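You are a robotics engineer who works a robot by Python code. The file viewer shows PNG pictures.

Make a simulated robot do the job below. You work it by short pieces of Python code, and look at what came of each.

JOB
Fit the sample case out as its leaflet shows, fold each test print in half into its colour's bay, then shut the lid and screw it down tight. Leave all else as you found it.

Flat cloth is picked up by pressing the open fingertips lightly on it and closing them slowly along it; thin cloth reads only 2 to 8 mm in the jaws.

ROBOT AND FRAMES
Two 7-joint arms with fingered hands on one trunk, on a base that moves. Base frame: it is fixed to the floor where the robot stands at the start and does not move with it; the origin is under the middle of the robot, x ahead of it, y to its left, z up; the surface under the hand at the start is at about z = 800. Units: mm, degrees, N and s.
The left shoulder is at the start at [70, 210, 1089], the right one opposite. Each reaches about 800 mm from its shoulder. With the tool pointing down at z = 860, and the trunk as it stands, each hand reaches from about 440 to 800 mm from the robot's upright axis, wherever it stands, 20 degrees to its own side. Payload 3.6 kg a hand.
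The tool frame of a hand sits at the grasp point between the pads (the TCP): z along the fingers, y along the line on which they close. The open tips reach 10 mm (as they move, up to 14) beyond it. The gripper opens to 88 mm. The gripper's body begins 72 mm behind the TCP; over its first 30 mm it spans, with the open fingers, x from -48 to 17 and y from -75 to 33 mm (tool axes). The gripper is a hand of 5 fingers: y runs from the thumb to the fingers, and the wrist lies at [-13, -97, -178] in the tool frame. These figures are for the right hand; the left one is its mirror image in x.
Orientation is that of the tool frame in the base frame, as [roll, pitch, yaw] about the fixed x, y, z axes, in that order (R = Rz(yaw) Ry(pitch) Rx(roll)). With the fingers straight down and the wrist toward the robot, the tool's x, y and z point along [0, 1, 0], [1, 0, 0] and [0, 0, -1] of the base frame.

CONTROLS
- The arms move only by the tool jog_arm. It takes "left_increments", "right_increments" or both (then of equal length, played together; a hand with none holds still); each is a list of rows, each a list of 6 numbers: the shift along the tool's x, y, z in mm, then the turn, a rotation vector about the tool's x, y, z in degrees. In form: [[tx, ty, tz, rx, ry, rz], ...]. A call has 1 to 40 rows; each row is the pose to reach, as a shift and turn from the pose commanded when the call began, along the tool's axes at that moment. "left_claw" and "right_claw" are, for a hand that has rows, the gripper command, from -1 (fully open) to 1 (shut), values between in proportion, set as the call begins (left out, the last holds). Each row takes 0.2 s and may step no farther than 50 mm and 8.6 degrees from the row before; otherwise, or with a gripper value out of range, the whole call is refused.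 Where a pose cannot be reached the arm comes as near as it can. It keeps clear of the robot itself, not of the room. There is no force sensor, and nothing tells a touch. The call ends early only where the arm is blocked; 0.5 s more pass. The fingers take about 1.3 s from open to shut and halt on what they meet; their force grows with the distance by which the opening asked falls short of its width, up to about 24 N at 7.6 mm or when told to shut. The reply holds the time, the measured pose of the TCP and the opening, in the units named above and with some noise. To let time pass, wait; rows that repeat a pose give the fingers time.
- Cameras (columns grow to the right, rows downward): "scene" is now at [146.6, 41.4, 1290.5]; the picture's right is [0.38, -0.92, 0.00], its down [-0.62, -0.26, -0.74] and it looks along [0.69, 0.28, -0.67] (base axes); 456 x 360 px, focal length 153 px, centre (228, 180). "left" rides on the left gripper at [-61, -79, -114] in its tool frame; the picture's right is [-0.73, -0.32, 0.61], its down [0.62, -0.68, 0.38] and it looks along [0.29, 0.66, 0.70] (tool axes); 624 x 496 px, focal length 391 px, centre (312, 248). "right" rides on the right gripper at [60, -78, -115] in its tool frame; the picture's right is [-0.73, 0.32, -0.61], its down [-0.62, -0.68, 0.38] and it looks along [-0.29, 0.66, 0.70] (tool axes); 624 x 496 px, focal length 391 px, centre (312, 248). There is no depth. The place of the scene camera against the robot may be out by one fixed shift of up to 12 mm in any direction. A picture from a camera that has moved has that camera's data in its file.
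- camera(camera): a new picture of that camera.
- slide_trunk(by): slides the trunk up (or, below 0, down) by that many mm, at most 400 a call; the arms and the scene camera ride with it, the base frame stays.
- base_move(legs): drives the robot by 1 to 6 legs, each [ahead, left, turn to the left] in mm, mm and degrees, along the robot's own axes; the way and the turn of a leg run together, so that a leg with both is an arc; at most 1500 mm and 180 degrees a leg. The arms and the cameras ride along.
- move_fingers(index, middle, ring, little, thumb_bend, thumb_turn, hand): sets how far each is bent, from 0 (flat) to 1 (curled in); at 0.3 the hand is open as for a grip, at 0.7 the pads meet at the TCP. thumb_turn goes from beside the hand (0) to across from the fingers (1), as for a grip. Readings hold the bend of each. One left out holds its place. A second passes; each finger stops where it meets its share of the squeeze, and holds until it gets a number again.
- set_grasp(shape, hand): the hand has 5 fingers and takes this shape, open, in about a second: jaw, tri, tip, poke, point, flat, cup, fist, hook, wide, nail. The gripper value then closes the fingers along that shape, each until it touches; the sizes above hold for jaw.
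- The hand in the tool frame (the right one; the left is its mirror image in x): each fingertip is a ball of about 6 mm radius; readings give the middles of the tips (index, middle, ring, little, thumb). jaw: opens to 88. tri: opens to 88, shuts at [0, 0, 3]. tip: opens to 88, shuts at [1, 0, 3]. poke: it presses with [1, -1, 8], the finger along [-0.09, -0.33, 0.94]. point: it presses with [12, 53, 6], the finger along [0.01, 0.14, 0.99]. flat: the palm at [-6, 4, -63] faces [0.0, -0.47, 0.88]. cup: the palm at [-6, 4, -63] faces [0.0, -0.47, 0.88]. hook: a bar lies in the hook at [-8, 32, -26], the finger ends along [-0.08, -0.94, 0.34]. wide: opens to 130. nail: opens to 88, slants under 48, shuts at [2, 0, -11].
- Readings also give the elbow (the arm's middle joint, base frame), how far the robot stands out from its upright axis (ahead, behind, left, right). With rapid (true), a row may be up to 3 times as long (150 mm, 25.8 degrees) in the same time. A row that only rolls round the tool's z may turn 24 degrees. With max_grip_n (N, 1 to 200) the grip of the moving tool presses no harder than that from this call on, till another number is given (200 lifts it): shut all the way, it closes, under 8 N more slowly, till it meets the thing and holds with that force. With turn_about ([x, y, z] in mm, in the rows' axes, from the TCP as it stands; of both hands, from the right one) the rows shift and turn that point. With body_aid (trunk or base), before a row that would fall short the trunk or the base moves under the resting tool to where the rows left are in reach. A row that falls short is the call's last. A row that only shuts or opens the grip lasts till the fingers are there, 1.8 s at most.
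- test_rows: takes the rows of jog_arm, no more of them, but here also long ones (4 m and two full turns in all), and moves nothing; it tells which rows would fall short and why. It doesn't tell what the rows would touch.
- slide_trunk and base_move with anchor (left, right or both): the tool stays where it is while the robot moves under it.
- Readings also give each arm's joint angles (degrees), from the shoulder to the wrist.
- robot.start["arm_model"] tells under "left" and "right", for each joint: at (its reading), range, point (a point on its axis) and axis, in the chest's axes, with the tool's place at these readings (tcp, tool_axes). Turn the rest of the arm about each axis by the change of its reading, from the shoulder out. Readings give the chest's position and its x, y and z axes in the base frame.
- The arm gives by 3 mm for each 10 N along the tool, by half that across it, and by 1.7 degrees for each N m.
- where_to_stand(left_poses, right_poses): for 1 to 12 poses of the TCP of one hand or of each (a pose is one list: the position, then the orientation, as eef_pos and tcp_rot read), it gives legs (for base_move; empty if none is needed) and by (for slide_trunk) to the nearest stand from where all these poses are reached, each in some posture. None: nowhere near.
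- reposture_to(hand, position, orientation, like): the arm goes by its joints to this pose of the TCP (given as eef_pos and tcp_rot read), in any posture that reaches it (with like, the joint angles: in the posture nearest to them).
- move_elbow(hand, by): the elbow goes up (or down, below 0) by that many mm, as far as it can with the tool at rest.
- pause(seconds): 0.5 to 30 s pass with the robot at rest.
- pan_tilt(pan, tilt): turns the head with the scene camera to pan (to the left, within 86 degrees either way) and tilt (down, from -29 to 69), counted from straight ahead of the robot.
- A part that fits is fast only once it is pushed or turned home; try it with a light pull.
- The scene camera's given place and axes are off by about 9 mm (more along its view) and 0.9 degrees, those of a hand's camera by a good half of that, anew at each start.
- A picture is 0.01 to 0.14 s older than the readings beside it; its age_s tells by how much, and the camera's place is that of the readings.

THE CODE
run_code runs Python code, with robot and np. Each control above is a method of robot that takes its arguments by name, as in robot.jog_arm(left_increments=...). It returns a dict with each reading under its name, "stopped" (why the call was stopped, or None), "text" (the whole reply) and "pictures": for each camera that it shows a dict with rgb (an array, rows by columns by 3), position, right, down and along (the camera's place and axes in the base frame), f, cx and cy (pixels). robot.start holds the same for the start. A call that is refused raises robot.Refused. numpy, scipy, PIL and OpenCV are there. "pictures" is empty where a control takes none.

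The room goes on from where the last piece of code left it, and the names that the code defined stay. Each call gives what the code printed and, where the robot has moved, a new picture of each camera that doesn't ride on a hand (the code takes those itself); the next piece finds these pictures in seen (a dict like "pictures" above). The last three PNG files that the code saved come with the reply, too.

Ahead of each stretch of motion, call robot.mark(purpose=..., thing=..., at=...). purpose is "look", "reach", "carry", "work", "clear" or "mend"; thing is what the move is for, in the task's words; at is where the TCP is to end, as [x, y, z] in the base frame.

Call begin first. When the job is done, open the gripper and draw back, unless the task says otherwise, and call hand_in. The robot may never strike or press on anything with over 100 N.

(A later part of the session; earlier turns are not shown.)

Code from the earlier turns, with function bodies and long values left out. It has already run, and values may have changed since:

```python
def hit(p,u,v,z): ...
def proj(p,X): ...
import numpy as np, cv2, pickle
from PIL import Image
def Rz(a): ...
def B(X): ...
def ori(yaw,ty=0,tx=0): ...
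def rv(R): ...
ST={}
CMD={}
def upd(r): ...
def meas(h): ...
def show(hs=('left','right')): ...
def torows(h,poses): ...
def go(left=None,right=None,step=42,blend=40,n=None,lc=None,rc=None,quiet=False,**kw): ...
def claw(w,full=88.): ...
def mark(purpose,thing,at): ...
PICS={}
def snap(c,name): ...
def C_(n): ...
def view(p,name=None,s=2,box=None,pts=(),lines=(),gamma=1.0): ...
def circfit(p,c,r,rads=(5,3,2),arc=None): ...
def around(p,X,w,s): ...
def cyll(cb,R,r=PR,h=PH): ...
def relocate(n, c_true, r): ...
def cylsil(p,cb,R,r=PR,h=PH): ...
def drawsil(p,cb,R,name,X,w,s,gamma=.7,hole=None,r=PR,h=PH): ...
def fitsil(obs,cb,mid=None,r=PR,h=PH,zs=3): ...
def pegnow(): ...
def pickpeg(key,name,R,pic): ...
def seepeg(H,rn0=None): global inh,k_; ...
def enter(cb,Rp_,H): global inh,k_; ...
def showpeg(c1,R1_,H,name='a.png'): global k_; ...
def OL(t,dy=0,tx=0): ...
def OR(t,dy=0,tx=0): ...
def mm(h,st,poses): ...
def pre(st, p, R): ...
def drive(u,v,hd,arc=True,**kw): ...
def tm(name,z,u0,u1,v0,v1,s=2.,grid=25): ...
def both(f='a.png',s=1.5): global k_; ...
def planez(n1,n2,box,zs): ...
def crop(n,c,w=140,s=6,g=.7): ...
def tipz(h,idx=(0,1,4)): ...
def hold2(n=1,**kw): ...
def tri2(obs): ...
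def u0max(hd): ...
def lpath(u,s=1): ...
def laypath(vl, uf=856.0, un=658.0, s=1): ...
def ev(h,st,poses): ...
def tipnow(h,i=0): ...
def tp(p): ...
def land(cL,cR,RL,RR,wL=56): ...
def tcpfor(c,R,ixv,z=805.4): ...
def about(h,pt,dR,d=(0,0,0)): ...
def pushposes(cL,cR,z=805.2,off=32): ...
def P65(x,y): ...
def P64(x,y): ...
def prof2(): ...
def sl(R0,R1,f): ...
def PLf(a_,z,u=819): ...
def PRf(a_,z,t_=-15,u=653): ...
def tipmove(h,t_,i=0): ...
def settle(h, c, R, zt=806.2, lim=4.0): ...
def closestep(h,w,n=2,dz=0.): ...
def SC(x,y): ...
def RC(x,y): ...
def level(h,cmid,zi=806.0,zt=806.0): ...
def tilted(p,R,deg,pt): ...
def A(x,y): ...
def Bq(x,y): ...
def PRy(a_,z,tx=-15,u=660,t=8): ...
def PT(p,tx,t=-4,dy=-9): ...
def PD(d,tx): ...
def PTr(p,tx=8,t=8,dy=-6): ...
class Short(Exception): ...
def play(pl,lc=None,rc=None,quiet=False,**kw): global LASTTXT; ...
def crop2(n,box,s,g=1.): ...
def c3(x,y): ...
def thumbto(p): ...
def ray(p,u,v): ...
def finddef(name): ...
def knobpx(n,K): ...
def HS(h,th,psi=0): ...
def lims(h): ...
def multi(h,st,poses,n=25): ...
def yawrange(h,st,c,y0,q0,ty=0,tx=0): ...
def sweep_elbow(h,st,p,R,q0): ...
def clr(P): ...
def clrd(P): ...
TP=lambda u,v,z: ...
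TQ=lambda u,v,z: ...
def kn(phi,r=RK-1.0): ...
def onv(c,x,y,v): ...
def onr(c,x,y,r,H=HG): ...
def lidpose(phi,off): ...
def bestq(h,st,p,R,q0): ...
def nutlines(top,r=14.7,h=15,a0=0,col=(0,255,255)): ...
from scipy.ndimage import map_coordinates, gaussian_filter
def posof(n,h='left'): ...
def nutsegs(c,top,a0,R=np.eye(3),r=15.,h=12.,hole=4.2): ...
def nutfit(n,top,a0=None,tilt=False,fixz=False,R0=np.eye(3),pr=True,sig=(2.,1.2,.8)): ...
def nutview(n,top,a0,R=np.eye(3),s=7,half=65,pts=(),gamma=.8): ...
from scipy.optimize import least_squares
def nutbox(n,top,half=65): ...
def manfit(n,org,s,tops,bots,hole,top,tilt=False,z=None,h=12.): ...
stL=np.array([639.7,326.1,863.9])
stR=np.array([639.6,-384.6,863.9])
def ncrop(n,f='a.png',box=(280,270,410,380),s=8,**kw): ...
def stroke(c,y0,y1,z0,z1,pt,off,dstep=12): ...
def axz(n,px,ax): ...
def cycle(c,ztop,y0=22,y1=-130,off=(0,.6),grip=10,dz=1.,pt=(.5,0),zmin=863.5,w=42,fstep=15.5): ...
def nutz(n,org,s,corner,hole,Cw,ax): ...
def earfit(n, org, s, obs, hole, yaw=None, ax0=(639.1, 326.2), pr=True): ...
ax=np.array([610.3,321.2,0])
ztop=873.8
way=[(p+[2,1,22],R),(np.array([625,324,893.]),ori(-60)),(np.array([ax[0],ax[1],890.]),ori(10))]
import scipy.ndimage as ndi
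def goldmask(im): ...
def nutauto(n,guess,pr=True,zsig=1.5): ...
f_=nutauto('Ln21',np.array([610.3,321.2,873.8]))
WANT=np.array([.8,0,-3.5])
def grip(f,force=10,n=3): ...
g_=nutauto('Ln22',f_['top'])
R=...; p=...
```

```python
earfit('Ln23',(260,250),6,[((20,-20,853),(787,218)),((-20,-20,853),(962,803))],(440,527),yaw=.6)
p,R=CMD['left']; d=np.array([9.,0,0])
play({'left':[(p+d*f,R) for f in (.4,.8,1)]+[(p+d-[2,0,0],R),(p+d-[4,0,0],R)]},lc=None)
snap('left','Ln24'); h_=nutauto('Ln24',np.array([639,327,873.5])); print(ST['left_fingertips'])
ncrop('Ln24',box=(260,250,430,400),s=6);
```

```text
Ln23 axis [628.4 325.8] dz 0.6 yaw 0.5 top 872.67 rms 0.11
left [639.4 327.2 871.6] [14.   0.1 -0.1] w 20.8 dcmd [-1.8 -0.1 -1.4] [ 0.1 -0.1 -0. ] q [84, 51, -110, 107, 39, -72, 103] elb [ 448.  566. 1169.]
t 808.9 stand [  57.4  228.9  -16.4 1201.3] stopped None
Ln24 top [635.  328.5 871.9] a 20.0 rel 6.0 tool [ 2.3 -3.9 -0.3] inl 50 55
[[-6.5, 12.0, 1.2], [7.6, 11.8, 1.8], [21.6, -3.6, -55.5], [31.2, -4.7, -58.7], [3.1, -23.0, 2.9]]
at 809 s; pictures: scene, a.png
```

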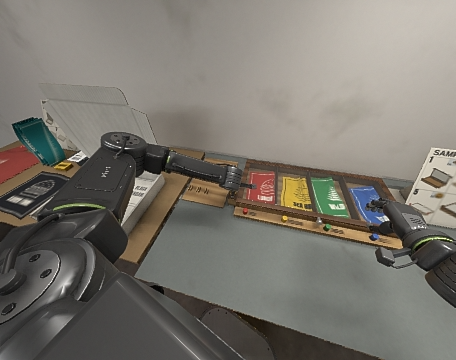

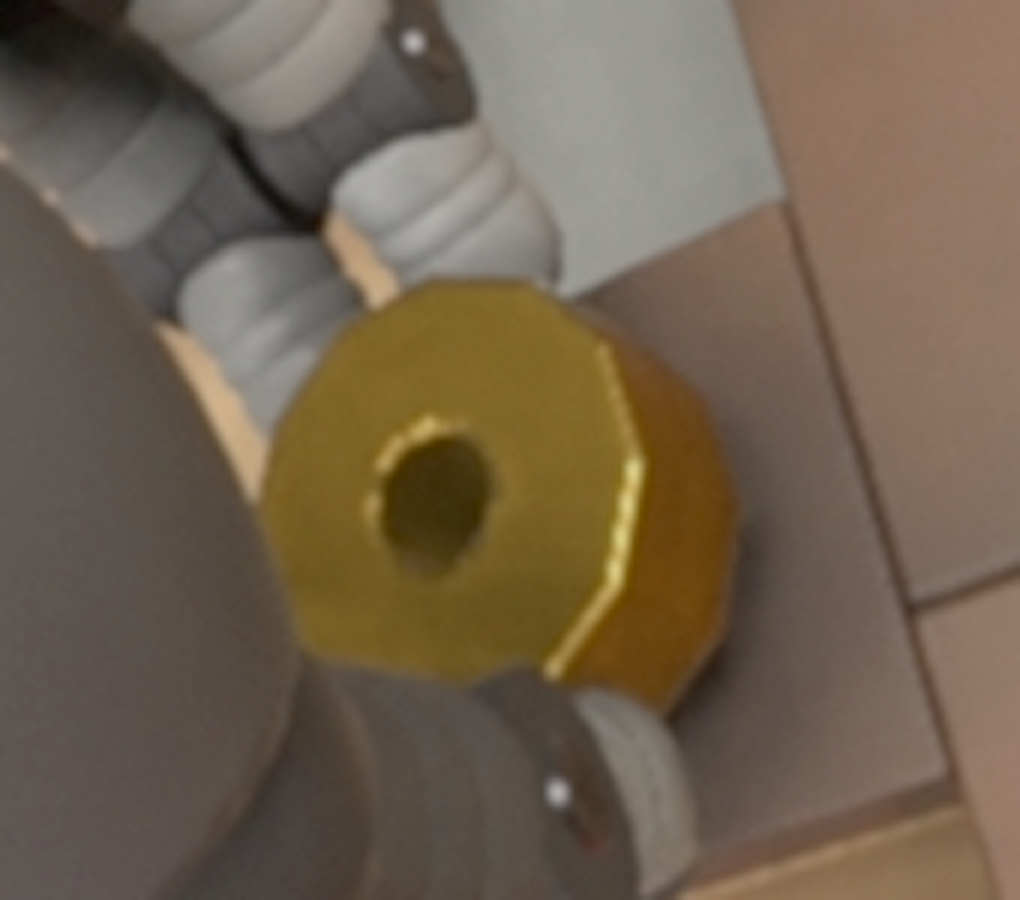

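```python
NI=[30]
def look(guess,pr=True):
    NI[0]+=1; n='Ln%d'%NI[0]; snap('left',n); f=nutauto(n,np.asarray(guess,float),pr=False)
    if f is not None: f['n']=n
    if pr and f is not None: print('   ',n,'top',np.round(f['top'],1),'a %.1f rel %.1f'%(f['a'],f['rel']),'tool',np.round(f['tool'],1),'q',f['q'],'w',ST['left_width'],'dyaw %.1f'%rv(meas('left')[1]@CMD['left'][1].T)[2],'dcmd',np.round(meas('left')[0]-CMD['left'][0],1),'tx',[ST['left_fingertips'][i][0] for i in (0,1,4)])
    return f
def yawnow(): R=CMD['left'][1]; return float(np.degrees(np.arctan2(R[1,1],R[0,1])))
def roll(y1,dstep,dz=0.,p=None):
    p=CMD['left'][0] if p is None else p; y0=yawnow(); n=max(1,int(np.ceil(abs(y1-y0)/dstep-1e-6)))
    return [(p+[0,0,dz*f],ori(y0+(y1-y0)*f)) for f in np.linspace(0,1,n+1)[1:]]
def swing(f,y0=22,w=42):
    # open, centre on the nut, swing back
    p,R=CMD['left']; d=R@(f['tool']-WANT)*[.7,.7,.6]; p2=p+d
    play({'left':[(p2,R)]+roll(y0,19.5,p=p2)},lc=claw(w),quiet=True)
def grip(f,force=10,n=2):
    p,R=CMD['left']; t_=(p+R@(f['tool']-WANT)*[.7,.7,.4],R)
    play({'left':[t_]*n},lc=1,max_grip_n=force,quiet=True)
def okay(f): return f is not None and ST['left_width']>17 and abs(f['tool'][0]-.8)<4.5 and abs(f['tool'][1])<5 and f['q']>20
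mark('work','brass nut',stL+[0,0,2])
top=np.array([636,327.5,873.])
swing(h_); f0=look(top); grip(f0); f1=look(top)
if okay(f1):
    play({'left':roll(-128,14,dz=-.6)},quiet=True); f2=look(top-[0,0,.6]); print('slip',(f2['rel']-f1['rel']+15)%30-15)
    ncrop(f2['n'],box=(270,260,430,410),s=6);
```

```text
Ln31 top [636.2 327.2 871.9] a 22.2 rel 0.0 tool [ 0.3 -2.3 -0.9] q 47 w 33.3 dyaw 0.2 dcmd [ 0.2  0.1 -0.1] tx [-7.3, 8.0, 1.9]
    Ln32 top [635.6 328.5 872.6] a 20.6 rel 28.5 tool [ 2.4 -1.4 -3.7] q 46 w 23.6 dyaw 0.1 dcmd [ 0.9  0.1 -1.2] tx [-7.9, 7.6, -0.3]
    Ln33 top [635.9 325.4 872.2] a 8.7 rel 17.0 tool [-0.3  0.2 -2.9] q 45 w 19.4 dyaw -0.3 dcmd [-0.5 -1.4 -0.2] tx [-7.4, 7.9, -0.3]
slip -11.530146842821125
at 814 s; pictures: scene, a.png
```

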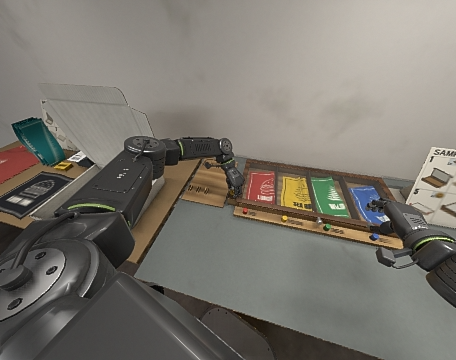

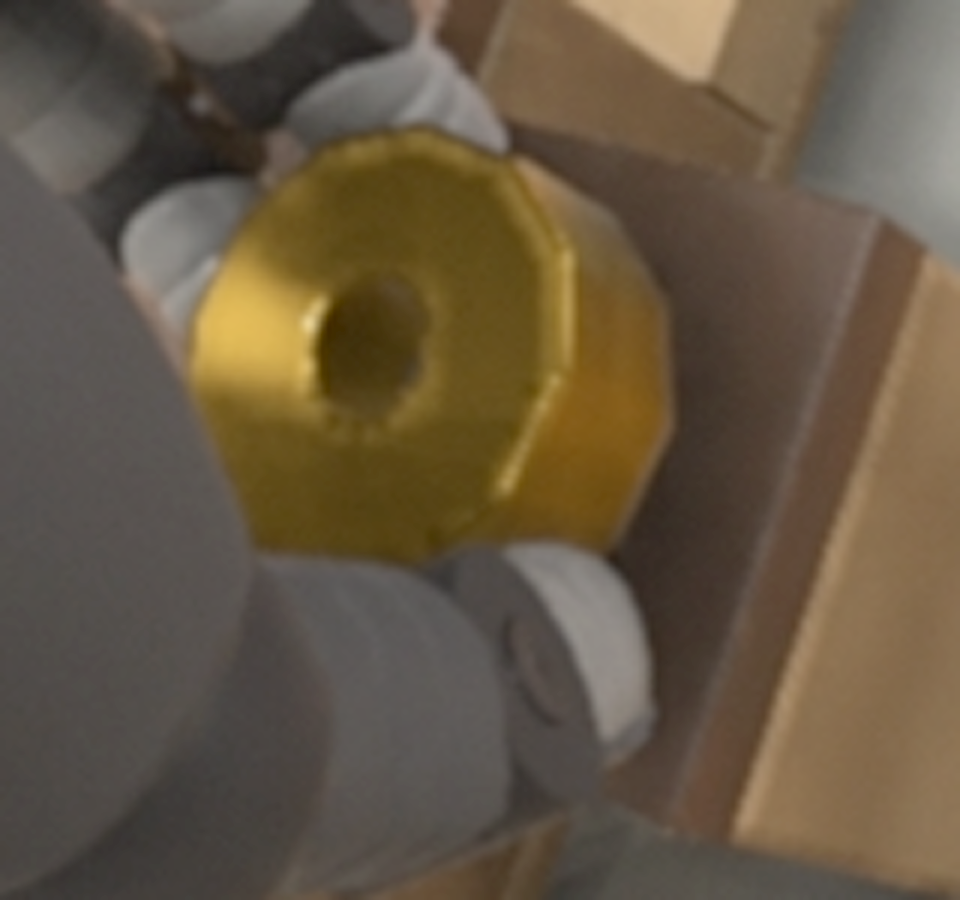

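```python
def earauto(n,f,side=1,yaw0=0.,pr=True,dbg=False):
    # side=+1: left ear (free edge toward +v); -1: right ear
    c=C_(n); im=c['rgb'].astype(float); G=gaussian_filter(goldmask(c['rgb']),.6)
    sm=[gaussian_filter(im[...,k],.7) for k in range(3)]
    grey=ndi.binary_dilation((im.max(2)-im.min(2))/(im.max(2)+5)<.13,iterations=2)
    s=side
    E=[((-20,20*s,847),(20,20*s,847)),((-20,-20*s,853),(-20,20*s,853)),((20,-20*s,853),(20,20*s,853)),((-20,20*s,847),(-20,20*s,800)),((20,20*s,847),(20,20*s,800)),((-20,20*s,800),(20,20*s,800)),((-20,-20*s,853),(20,-20*s,853))]
    E=np.array(E,float); fr_=np.linspace(.08,.92,16)[:,None,None]
    def edges(X):
        R=Rz(X[3]); A=proj(c,E[:,0]@R.T+X[:3]); Bq=proj(c,E[:,1]@R.T+X[:3]); d=Bq-A; N=np.c_[-d[:,1],d[:,0]]/np.linalg.norm(d,axis=1)[:,None]
        return (A+fr_*d).reshape(-1,2),np.tile(N,(16,1))
    def sil(X):
        t=np.array([X[0],X[1],X[2]+X[4]]); aa=np.radians(X[5]+np.arange(13)*30); U=np.c_[np.cos(aa),np.sin(aa),0*aa]; A=[];Bq=[]
        for q in range(12):
            vis=((U[q]+U[q+1])@(c['position']-t-U[q]*15))>0; dz=np.array([0,0,-12. if vis else 0]); A.append(t+U[q]*15+dz); Bq.append(t+U[q+1]*15+dz)
        pa,pb=proj(c,np.array(A)),proj(c,np.array(Bq)); d=pb-pa; nn=np.c_[-d[:,1],d[:,0]]/np.linalg.norm(d,axis=1)[:,None]
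        nn*=np.sign(((pa-proj(c,t-[0,0,6]))*nn).sum(1))[:,None]; ff=np.linspace(.1,.9,7)[:,None,None]; return (pa+ff*d).reshape(-1,2),np.tile(nn,(7,1)),proj(c,t)
    best=None
    for dz0 in (-2,0,2):
        X=np.array([f['top'][0],f['top'][1],dz0,yaw0,f['top'][2]-dz0,f['a']])
        for rad in (4,3,1.5):
            P,N=edges(X); ss=np.arange(-rad,rad+.01,.25); Q=P[:,None]+ss[None,:,None]*N[:,None]-.5; co=[Q[...,1],Q[...,0]]
            g=np.sqrt(sum(np.gradient(map_coordinates(k,co,order=1),axis=1)**2 for k in sm))*4
            k_=g.argmax(1); gm=g.max(1); okE=(gm>6)&(k_>0)&(k_<len(ss)-1)&(map_coordinates(G,co,order=1).max(1)<.97)&(map_coordinates(grey*1.,[P[:,1]-.5,P[:,0]-.5],order=1)<.99)&(P[:,1]<490)&(P[:,0]<618)
            w=np.clip(g-.7*gm[:,None],0,None); EP=P+((w*ss).sum(1)/(w.sum(1)+1e-9))[:,None]*N
            P,N,_=sil(X); ss=np.arange(-3.5,3.51,.25); Q=P[:,None]+ss[None,:,None]*N[:,None]-.5; v=map_coordinates(G,[Q[...,1],Q[...,0]],order=1)
            okS=(v[:,:3].mean(1)>.8)&(v[:,-3:].mean(1)<.3); lo=v[:,-3:].mean(1,keepdims=True); hi=v[:,:3].mean(1,keepdims=True)
            SP=P+(ss[0]+np.clip((v-lo)/np.maximum(hi-lo,.1),0,1).sum(1)*.25-.125)[:,None]*N
            def res(X):
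                P,N=edges(X); P2,N2,h=sil(X); return np.r_[((EP-P)*N).sum(1)[okE],((SP-P2)*N2).sum(1)[okS],(h-f['hp'])*2,X[2]*.2,(X[3]-yaw0)*.5]
            r=least_squares(res,X,loss='cauchy',f_scale=.5); X=r.x
        q=np.sum(np.abs(r.fun[:okE.sum()])<.5)
        if best is None or q>best[0]: best=(q,X,okE.sum())
    q,X,ne=best
    if pr: print(n,'axis',np.round(X[:2],1),'dz %.1f yaw %.1f TOP %.2f a %.1f'%(X[2],X[3],X[4],(X[5]-X[3])%30),'inl',q,ne)
    if dbg:
        R=Rz(X[3]); return X,view(c,None,s=3,box=(260,230,520,460),lines=[[a@R.T+X[:3],b@R.T+X[:3]] for a,b in E]+[[a,b] for a,b,w in nutsegs(c,np.array([X[0],X[1],X[2]+X[4]]),X[5])],gamma=.7)
    return X
ims=[]
for n,z in (('Ln9',874.3),('Ln11',873.6),('Ln12',872.8),('Ln13',872),('Ln14',871.7),('Ln15',871.5),('Ln16',871.2),('Ln33',872.5)):
    f=nutauto(n,np.array([638,326.,z]),pr=False); X,im=earauto(n,f,dbg=True); ims.append(im)
Image.fromarray(np.hstack([ims[0],ims[-1]])).save('a.png')
```

```text
Ln9 axis [639.4 325.4] dz -1.0 yaw -0.2 TOP 875.35 a 12.6 inl 44 66
Ln11 axis [639.4 324.5] dz -2.2 yaw -0.1 TOP 874.98 a 7.7 inl 49 62
Ln12 axis [639.8 325.4] dz -1.3 yaw -0.0 TOP 874.41 a 9.4 inl 46 61
Ln13 axis [639.2 324.3] dz -1.7 yaw -0.3 TOP 873.84 a 13.0 inl 44 57
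Ln14 axis [640.1 324.9] dz -1.2 yaw -0.5 TOP 873.28 a 22.9 inl 45 59
Ln15 axis [638.7 324.5] dz -1.0 yaw -0.1 TOP 872.90 a 22.8 inl 47 59
Ln16 axis [640.8 324.2] dz -0.2 yaw -0.4 TOP 872.31 a 25.4 inl 42 56
Ln33 axis [635.9 325.4] dz -1.6 yaw 0.2 TOP 873.73 a 8.5 inl 48 57
at 814 s; pictures: a.png
```

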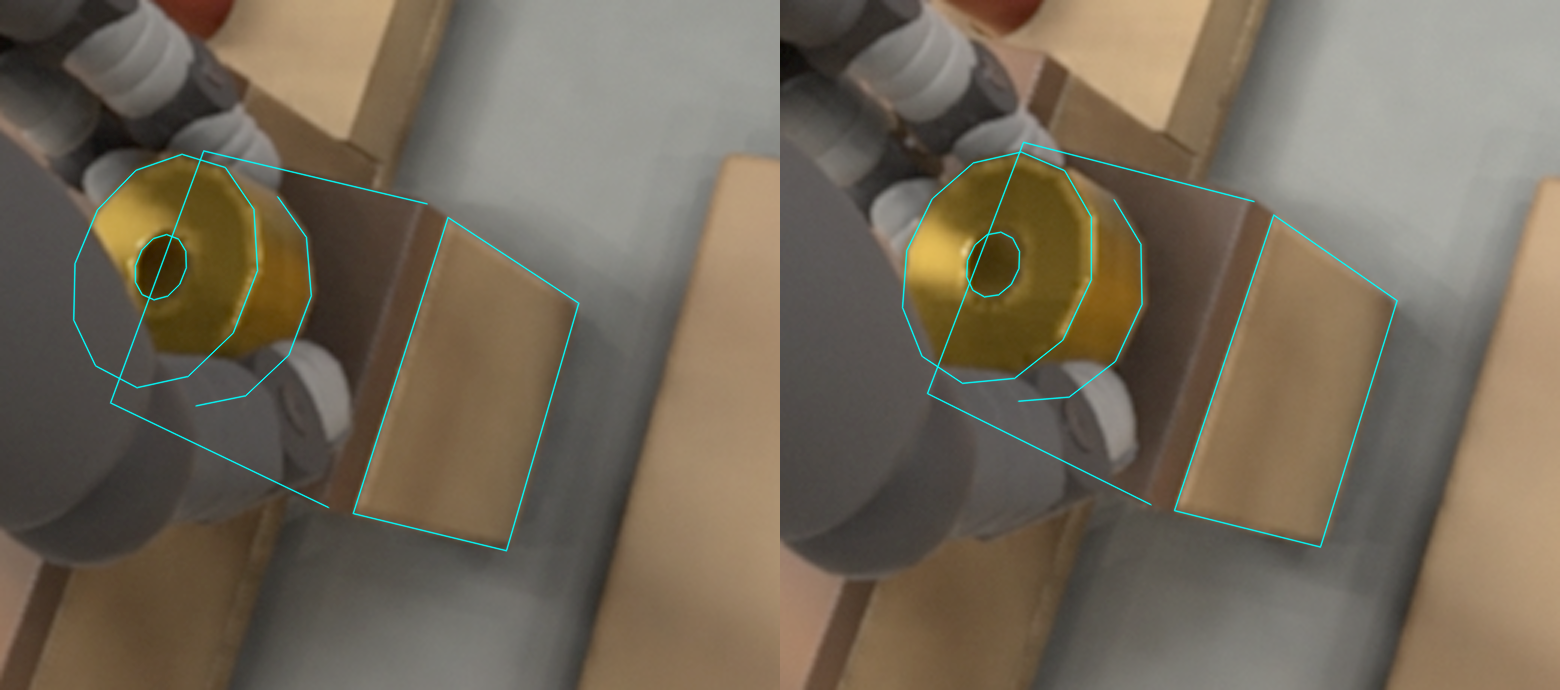

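```python
axc=CMD['left'][0].copy()+CMD['left'][1]@f2['tool']; print('nut top in commanded coordinates',axc)
RP=ori(-100); p,R=CMD['left']
play({'left':[(p,R),(p+[0,0,9],R),(p+[0,0,21],ori(-121)),(p+[0,0,24],ori(-114)),(p+[0,0,24],ori(-107)),(p+[0,0,24],RP)]},lc=claw(42),quiet=True)
upd(robot.set_grasp(shape='poke',hand='left')); print(ST['left_fingertips'],ST['left_width'])
f3=look([636,325.5,872.2]); 
view(C_(f3['n']),'a.png',s=4,box=(230,220,500,460),gamma=.7,pts=[tipnow('left',0)])
print(CMD['left'][0]+CMD['left'][1]@f3['tool'])
```

```text
nut top in commanded coordinates [636.46 326.77 872.32]
[[-0.5, 5.7, 3.5], [7.5, -3.0, -33.8], [20.7, -4.6, -43.8], [31.1, -7.1, -47.5], [-10.5, 1.0, -31.9]] 0.0
    Ln34 top [636.6 326.7 873.8] a 9.0 rel 19.1 tool [-1.3  2.5 20.2] q 32 w 0.0 dyaw -0.1 dcmd [1.5 2.3 0.5] tx [-0.5, 7.5, -10.5]
[635.11 324.49 873.26]
at 818 s; pictures: scene, a.png
```

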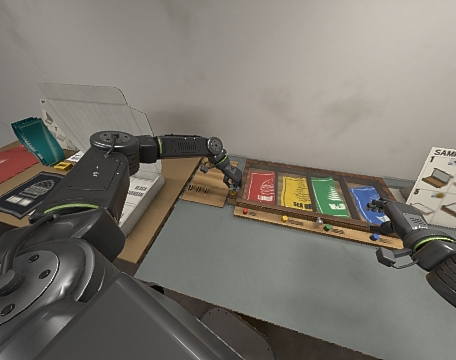

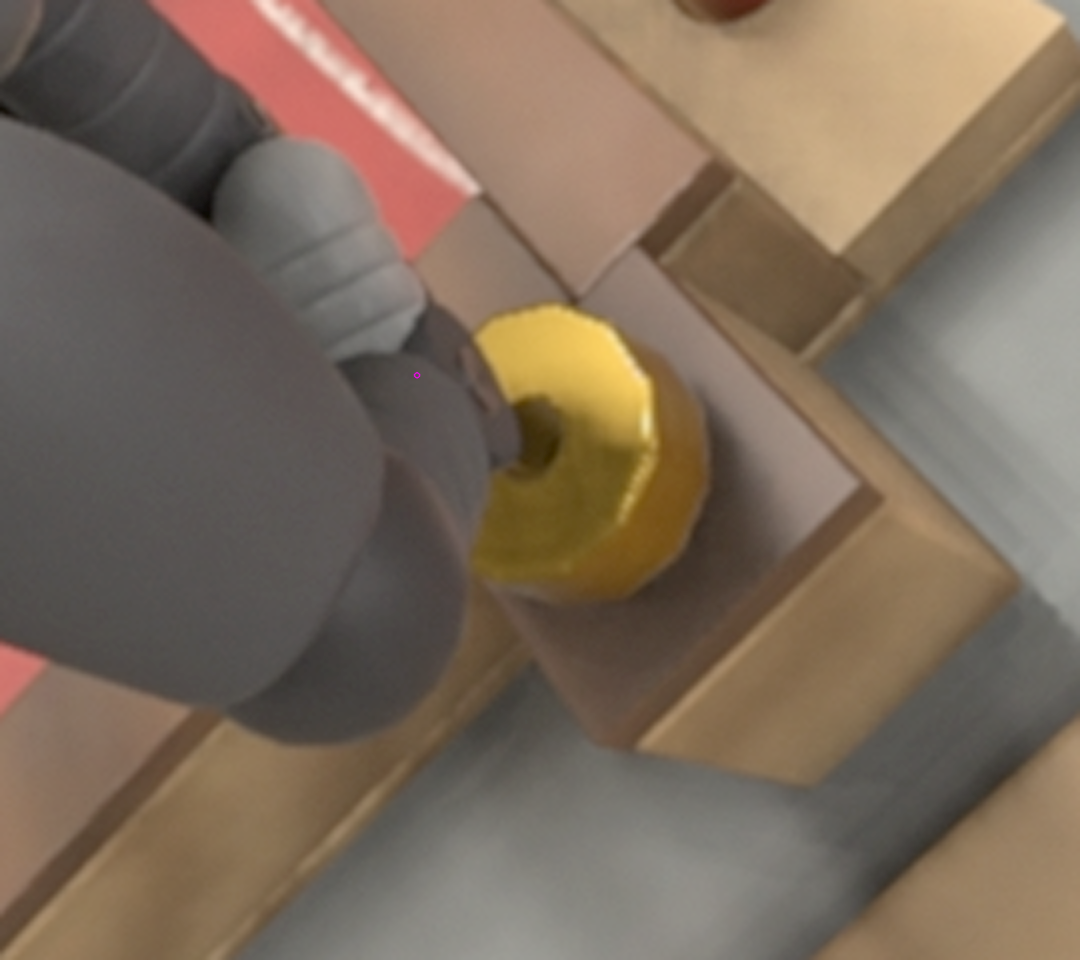

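```python
print(ST['left_fingertips'][0],ST['left_bend'])
tipo=np.array([-.8,4.5,9.3])
def orbit(c,z0,z1,a0,turns,r=10.3,nper=12):
    n=int(round(turns*nper)); out=[]
    for k in range(1,n+1):
        a=np.radians(a0-360*turns*k/n); out.append((np.array([c[0]+r*np.cos(a),c[1]+r*np.sin(a),z0+(z1-z0)*k/n])-RP@tipo,RP))
    return out
cN=np.array([635.6,325.4]); zt=872.6
A0=np.degrees(np.arctan2(RP[1,0],RP[0,0])); print(A0)
st0=np.array([cN[0]+10.3*np.cos(np.radians(A0)),cN[1]+10.3*np.sin(np.radians(A0)),zt])-RP@tipo
rows=[(st0+[0,0,5],RP),(st0+[0,0,0],RP),(st0+[0,0,-2.5],RP)]+orbit(cN,zt-2.5,zt-4.5,A0,2)
play({'left':rows}); print(ST['left_fingertips'][0])
snap('left','Lo1'); ncrop('Lo1',box=(260,230,500,460),s=4,pts=[tipnow('left',0)]);
```

```text
[-0.5, 5.7, 3.5] [0.65, 0.89, 0.93, 0.92, 1.0, 0.93]
-9.999999999999996
left [643.3 325.7 879.7] [-99.9  -0.2  -0.1] w 0.0 dcmd [-4.  -2.2  2.3] [-0.1  0.2  0.1] q [81, 52, -103, 74, 129, -57, -80] elb [ 444.  570. 1159.]
t 824.0 stand [  55.5  228.4  -16.4 1201. ] stopped None
[-1.8, -3.0, 2.1]
at 824 s; pictures: scene, a.png
```

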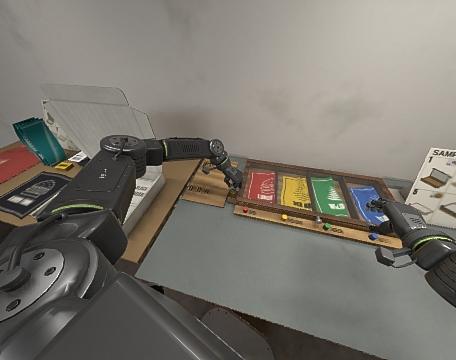

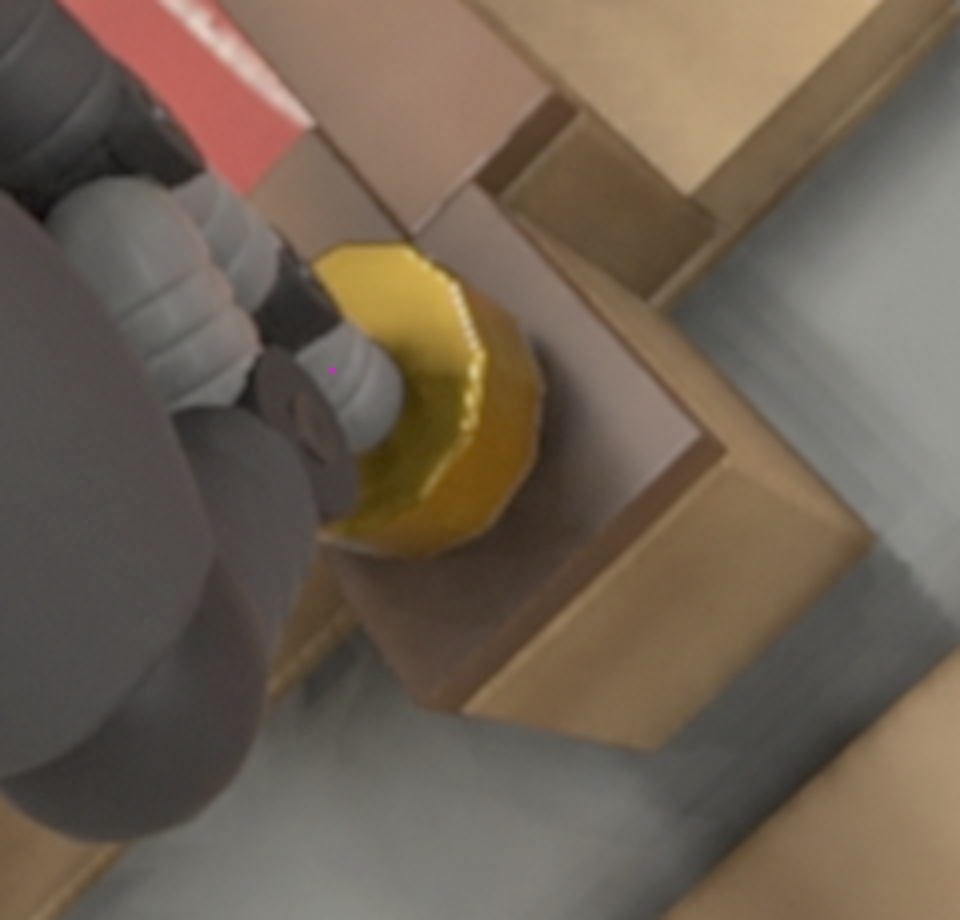

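```python
c=C_('Lo1'); hp=np.array([260+355/4,230+395/4])
g=hit(c,*hp,872.5); f=dict(top=g,a=0,hp=hp); print(g,tipnow('left',0))
def earauto_nohole(n,f,**kw):
    best=None
    for a in (0,10,20):
        ff=dict(f); ff['a']=a
        for it in range(3):
            X=earauto(n,ff,pr=False,**kw); t=np.array([X[0],X[1],X[2]+X[4]]); ff=dict(top=t,a=X[5],hp=proj(C_(n),t))
        print(np.round(X,2))
    return X
X=earauto_nohole('Lo1',f)
earauto('Ln34',f3)
X,im=earauto('Lo1',dict(top=np.array([X[0],X[1],X[2]+X[4]]),a=X[5],hp=proj(c,[X[0],X[1],X[2]+X[4]])),dbg=True); Image.fromarray(im).save('a.png')
```

```text
[643.25 329.4  872.5 ] [642.07 329.   877.6 ]
[642.83 329.08   1.69  -0.18 873.01  -2.78]
[643.6  326.48  -4.29  -0.24 874.73   1.41]
[642.83 329.09   1.71  -0.21 873.02  27.22]
Ln34 axis [636.6 327.5] dz 2.0 yaw 0.4 TOP 873.09 a 11.4 inl 53 65
Lo1 axis [642.8 329.1] dz 1.7 yaw -0.2 TOP 873.01 a 27.4 inl 47 50
at 824 s; pictures: a.png
```

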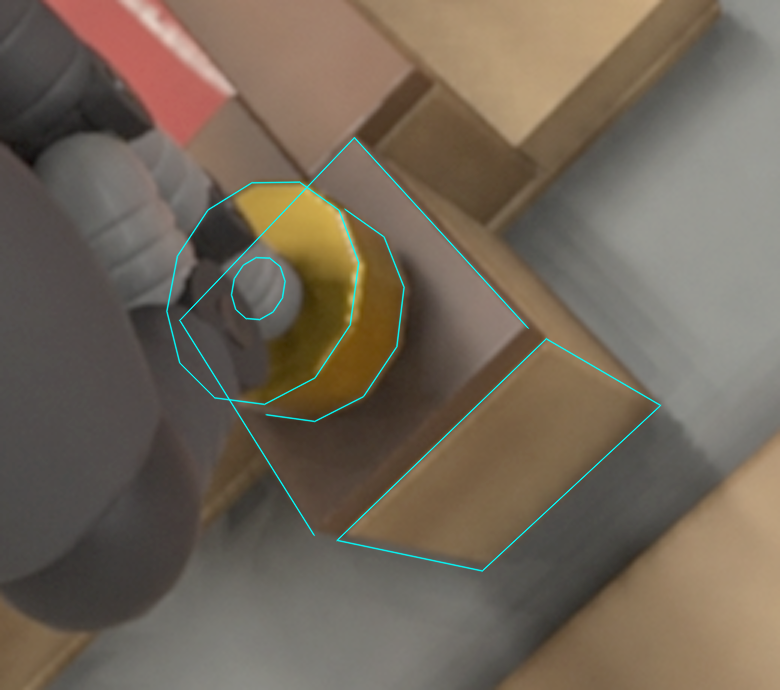

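```python
p,R=CMD['left']; pm=meas('left')[0]
p1=p+[0,0,10]; p2=p1+RP@np.array([10.3,0,0])+(pm-p)*[.3,.3,0]
play({'left':[(p+[0,0,6],R),(p1,R),((p1+p2)/2,R),(p2,R)]}); print(ST['left_fingertips'][0])
f4=look([643,329,874]); X,im=earauto(f4['n'],f4,dbg=True)
ncrop(f4['n'],box=(260,230,500,460),s=4,pts=[tipnow('left',0),tipnow('left',0)-[0,0,6],f4['top']]);
print('tip rel nut',tipnow('left',0)-np.array([X[0],X[1],X[2]+X[4]]))
```

```text
left [655.9 326.1 886.8] [-99.9   0.1   0. ] w 0.0 dcmd [-0.4  0.6 -0.6] [-0.  -0.1  0.1] q [83, 51, -104, 72, 131, -57, -80] elb [ 449.  566. 1169.]
t 825.6 stand [  59.   227.9  -16.4 1199.4] stopped None
[-0.9, 3.6, 3.6]
    Ln35 top [649.1 327.3 874.1] a 25.2 rel 5.1 tool [-6.9 -0.  12.7] q 38 w 0.0 dyaw 0.1 dcmd [-0.4  0.6 -0.6] tx [-0.9, 7.5, -4.9]
Ln35 axis [649.2 327.6] dz 1.3 yaw -0.6 TOP 873.31 a 26.7 inl 42 53
tip rel nut [ 5.14 -4.9   8.61]
at 826 s; pictures: scene, a.png
```

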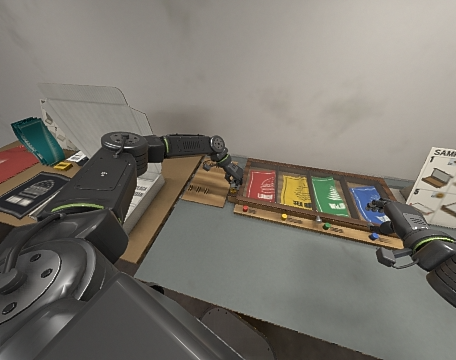

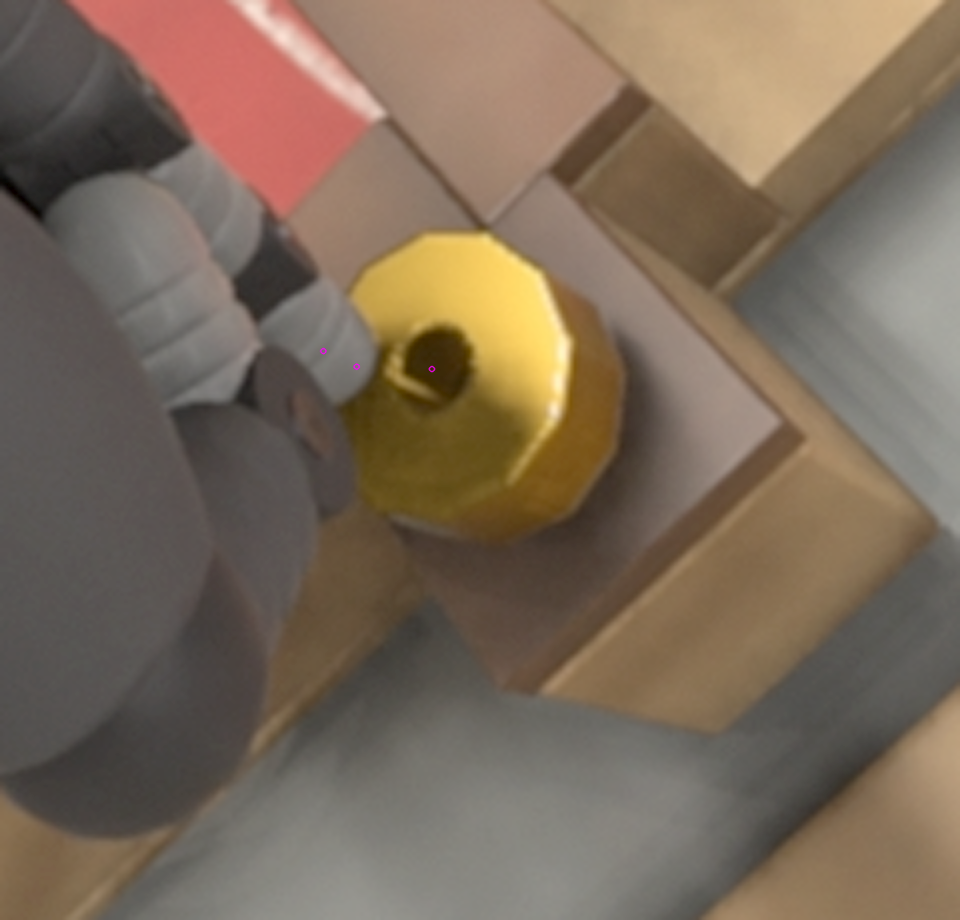

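```python
p=np.array([641,326.5,870.]); c0=CMD['left']
def tst(ys):
    ps=[(p+[0,0,15],RP),(p,RP)]; y=-100
    for y1 in ys:
        n=int(np.ceil(abs(y1-y)/19.5)); ps+=[(p,ori(y+(y1-y)*f)) for f in np.linspace(0,1,n+1)[1:]]; y=y1
    r=robot.test_rows(left_increments=torows('left',ps)); print(ys,len(ps),r['text'].split('\n')[0][:330])
for ys in ([35,-135],[45,-140],[60,-150],[35,-135,35]): tst(ys)
```

```text
[35, -135] 18 every row is in reach
[45, -140] 20 every row is in reach
[60, -150] 22 every row is in reach
[35, -135, 35] 27 every row is in reach
at 826 s; pictures: scene
```

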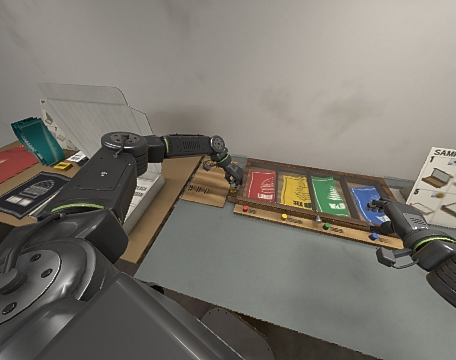

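```python
axn=CMD['left'][0]+CMD['left'][1]@f4['tool']; print(axn)
mark('work','brass nut',stL+[0,0,2])
p,R=CMD['left']; pu=np.array([axn[0],axn[1],896.])
play({'left':[((p+pu)/2+[0,0,3],R),(pu,R)]},quiet=True)
upd(robot.set_grasp(shape='tri',hand='left'))
rows=roll(50,19.5); R=rows[-1][1]
rows+=[(np.r_[pu[:2],z],R) for z in (888,878,872,869.8)]
play({'left':rows},lc=claw(46))
f0=look([axn[0],axn[1],873.3]); ncrop(f0['n'],box=(260,250,430,400),s=6);
```

```text
[649.44 326.68 874.7 ]
left [650.4 325.9 870.7] [49.6 -0.1 -0.1] w 45.7 dcmd [ 1.  -0.8  0.9] [ 0.  -0.1 -0.4] q [100, 32, -133, 95, 65, -77, 138] elb [ 483.  474. 1229.]
t 830.2 stand [  59.5  227.4  -16.4 1200.4] stopped None
    Ln36 top [648.6 328.1 872.2] a 25.7 rel 6.1 tool [ 2.8  0.5 -1.6] q 40 w 45.7 dyaw -0.4 dcmd [ 1.  -0.8  0.9] tx [-7.0, 6.9, 0.3]
at 830 s; pictures: scene, a.png
```

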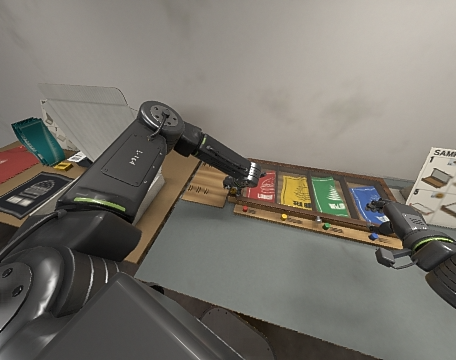

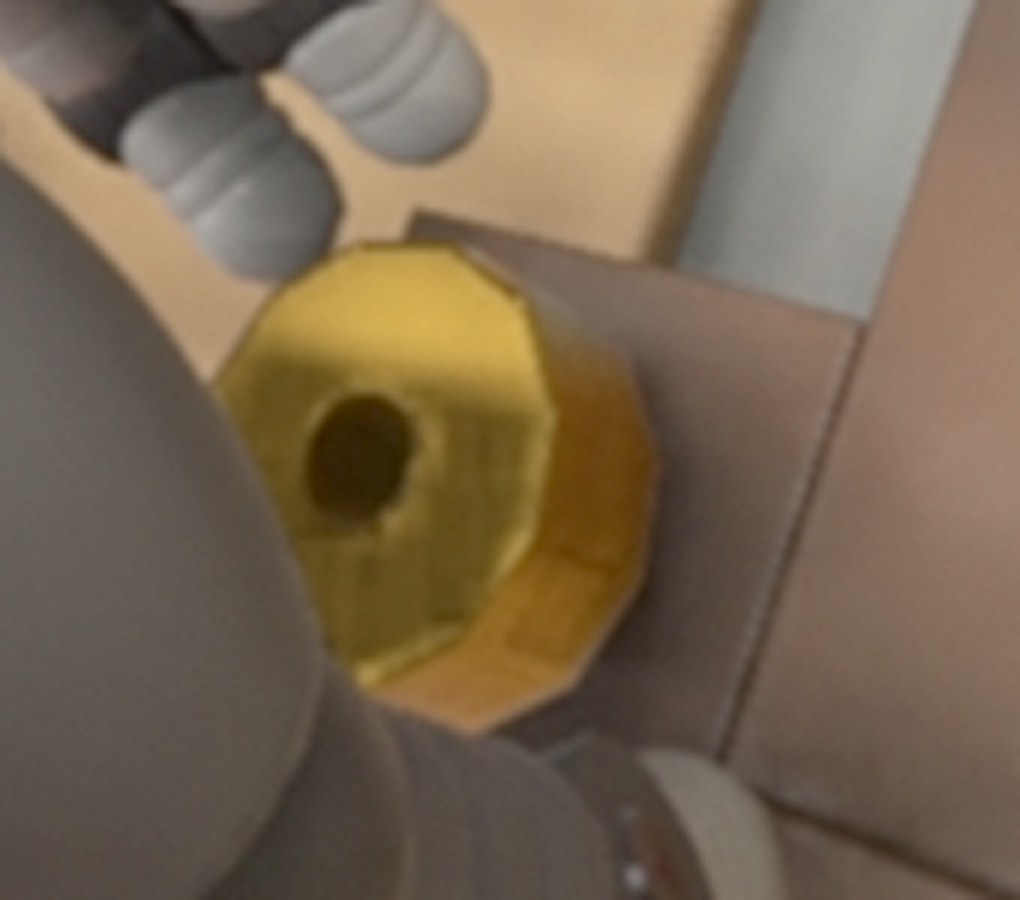

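```python
def turnstroke(y1=-140,dstep=14,dz=-.6,drift=(0,0)):
    rows=roll(y1,dstep,dz=dz); d=np.array([drift[0],drift[1],0.]); n=len(rows)
    play({'left':[(p+d*(k+1)/n,R) for k,(p,R) in enumerate(rows)]},quiet=True)
top=np.array([648.6,327.5,873.])
grip(f0); f1=look(top)
if okay(f1):
    turnstroke(drift=(-5,-.5)); f2=look(top-[5,0,.6]); X=earauto(f2['n'],f2); show(['left'])
    ncrop(f2['n'],box=(270,260,430,410),s=6);
```

```text
Ln37 top [648.  328.5 872.7] a 26.9 rel 7.3 tool [ 2.3 -0.1 -3.9] q 32 w 22.9 dyaw -0.4 dcmd [ 1.3 -0.7 -0.2] tx [-7.0, 7.3, 0.3]
    Ln38 top [648.4 327.4 871.8] a 23.9 rel 13.8 tool [ 1.6 -2.5 -3.6] q 36 w 20.6 dyaw 0.1 dcmd [ 1.9 -0.3 -0.2] tx [-6.8, 8.5, -1.6]
Ln38 axis [648.7 328.2] dz 0.4 yaw -0.9 TOP 872.48 a 24.5 inl 42 51
left [645.5 327.1 868.2] [-139.9    0.2   -0.1] w 20.6 dcmd [ 1.9 -0.3 -0.2] [-0.2 -0.1  0.1] q [86, 35, -118, 51, 142, -81, -122] elb [ 476.  488. 1168.]
t 834.6 stand [  59.5  228.1  -16.4 1199.7] stopped None
at 835 s; pictures: scene, a.png
```

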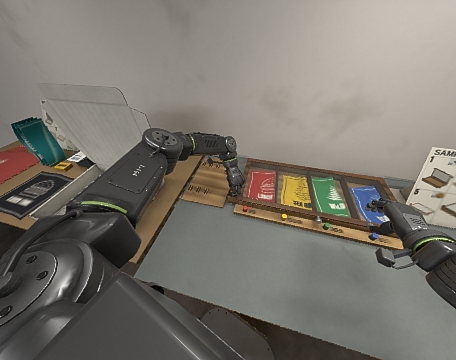

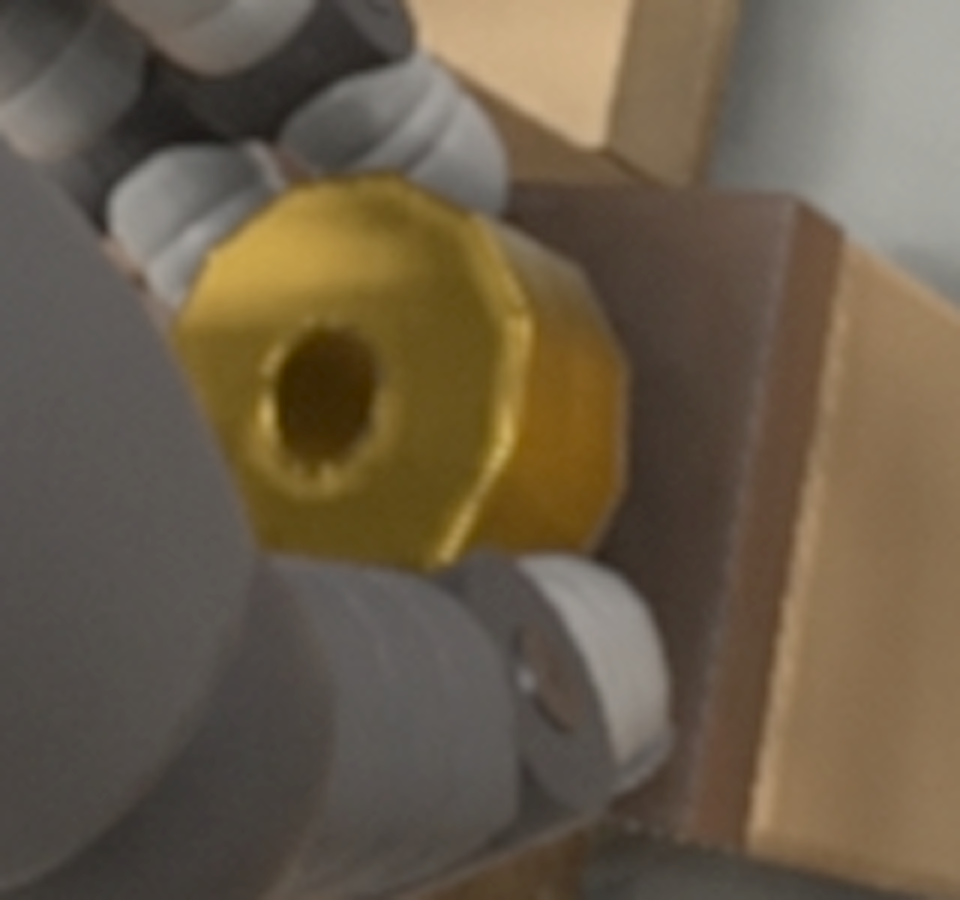

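```python
ZMIN=863.3
def clampz(p): return np.array([p[0],p[1],max(p[2],ZMIN)])
def swing(f,y0=50,w=44):
    p,R=CMD['left']; p2=clampz(p+R@(f['tool']-WANT)*[.7,.7,.5])
    play({'left':[(p2,R)]+roll(y0,21.2,p=p2)},lc=claw(w),quiet=True)
def grip(f,force=10,n=2):
    p,R=CMD['left']; t_=(clampz(p+R@(f['tool']-WANT)*[.7,.7,.4]),R)
    play({'left':[t_]*n},lc=1,max_grip_n=force,quiet=True)
def turnstroke(y1=-138,dstep=14.5,dz=-.6):
    play({'left':[(clampz(p),R) for p,R in roll(y1,dstep,dz=dz)]},quiet=True)
HIST=[]
def runstrokes(N,f2,X,side=1,stop=866.0,y0=50,y1=-138):
    for i in range(N):
        top=np.array([X[0],X[1],X[4]]); last=X[4]
        swing(f2,y0); f0=look(top,pr=False)
        if f0 is None or np.abs(f0['tool'][:2]-WANT[:2]).max()>7: print('ODD at swing',f0); return f0,X,False
        grip(f0); f1=look(top,pr=False)
        if not okay(f1): print('ODD at grip',f1,ST['left_width']); return f1,X,False
        turnstroke(y1); f2=look(top-[0,0,.6],pr=False)
        if not okay(f2): print('ODD after stroke',f2,ST['left_width']); return f2,X,False
        X=earauto(f2['n'],f2,side=side,yaw0=X[3]*.5,pr=False); HIST.append((f2['n'],X.copy()))
        print(f2['n'],'t',ST['time'],'axis',np.round(X[:2],1),'TOP %.2f dz %.1f'%(X[4],X[2]),'tool',np.round(f0['tool'],1),np.round(f1['tool'],1),np.round(f2['tool'],1),'slip %.0f'%((f2['rel']-f1['rel']+15)%30-15),'w',ST['left_width'],'dyaw %.1f'%rv(meas('left')[1]@CMD['left'][1].T)[2],'cmdz %.1f'%CMD['left'][0][2])
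        if X[4]<stop or last-X[4]<.15: print('stop'); break
    return f2,X,True
f2,X,ok=runstrokes(5,f2,X)
ncrop('Ln%d'%NI[0],box=(270,260,430,410),s=6);
```

```text
Ln41 t 842.0 axis [649.2 326.5] TOP 871.61 dz 0.9 tool [-2.2  1.6 -3.5] [-0.1  1.  -3.7] [ 2.4  0.7 -2.1] slip 6 w 22.2 dyaw 0.5 cmdz 867.9
ODD after stroke {'top': array([635.95, 322.03, 871.36]), 'a': np.float64(28.31061175290369), 'rel': np.float64(15.810611752903696), 'tool': array([-12.88,  13.81,  -5.94]), 'q': np.int64(1), 'hp': array([333.63, 271.02]), 'n': 'Ln44'} 9.4
at 850 s; pictures: scene, a.png
```

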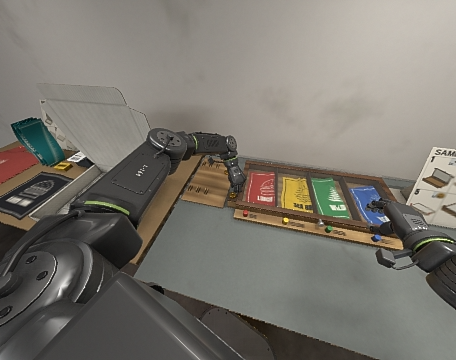

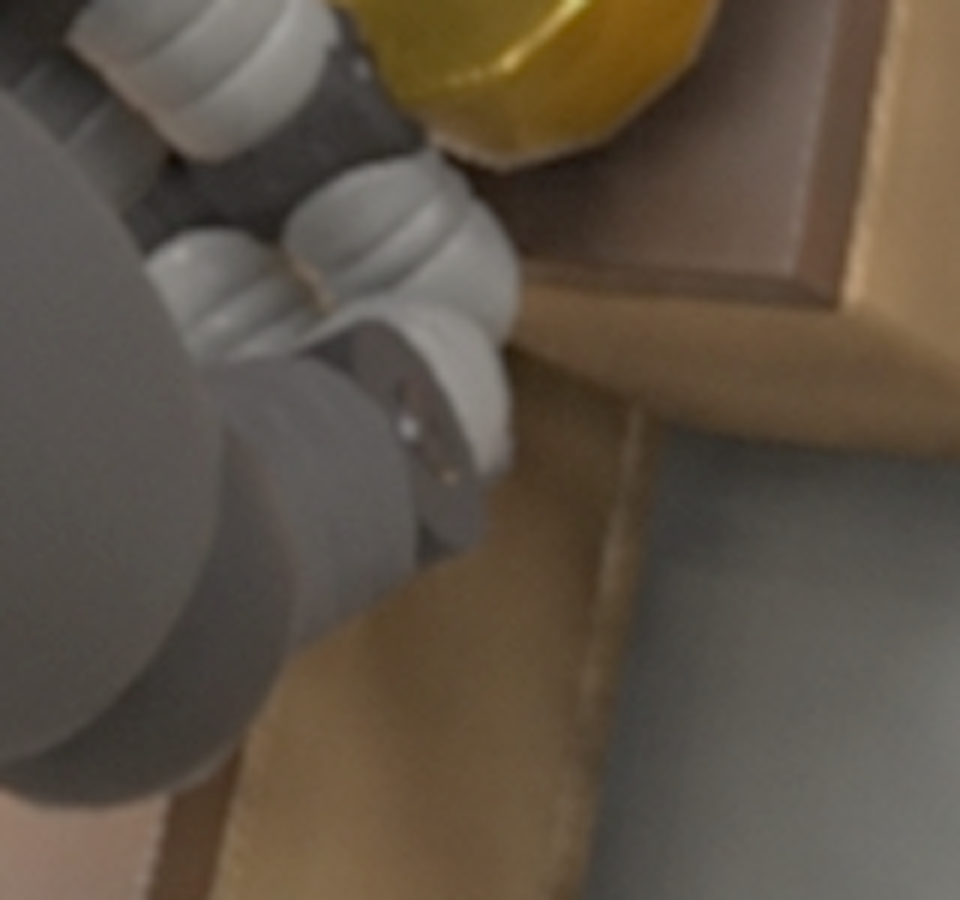

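```python
f5=look([622,324,872]); X5,im=earauto(f5['n'],f5,yaw0=1.5,dbg=True)
view(C_(f5['n']),'a.png',s=5,box=(270,150,480,370),gamma=.7)
for n in ('Ln17','Ln18','Ln19','Ln20'):
    f=nutauto(n,np.array([613,323,873.]),pr=False); earauto(n,f,yaw0=2.1)
for n in ('Ln42','Ln43'): nutauto(n,np.array([649,326.5,871.6]))
print([(n,np.round(x,2)) for n,x in HIST])
```

```text
Ln45 top [622.2 322.7 871.2] a 23.6 rel 11.1 tool [-22.7  23.5  -5.7] q 38 w 9.4 dyaw 0.5 dcmd [ 5.1 -5.3 -0.8] tx [-5.6, 8.2, -0.9]
Ln45 axis [622.3 323.1] dz -0.0 yaw 2.1 TOP 871.55 a 21.5 inl 42 52
Ln17 axis [615.5 324. ] dz 0.8 yaw 2.3 TOP 871.63 a 22.8 inl 49 53
Ln18 axis [613.7 325.9] dz 0.2 yaw 2.7 TOP 872.34 a 4.2 inl 34 47
Ln19 axis [614.  325.3] dz -0.2 yaw 2.6 TOP 872.80 a 15.2 inl 42 53
Ln20 axis [610.4 322.1] dz 0.5 yaw 3.1 TOP 873.49 a 2.3 inl 43 53
Ln42 top [649.3 329.9 870.6] a 20.2 rel 0.5 tool [-0.4  2.5 -2.6] inl 43 62
Ln43 top [649.5 329.4 870.5] a 22.0 rel 2.3 tool [ 0.3  0.7 -3.6] inl 42 59
[('Ln41', array([649.2 , 326.5 ,   0.85,  -0.79, 871.61,  20.75]))]
at 850 s; pictures: a.png
```

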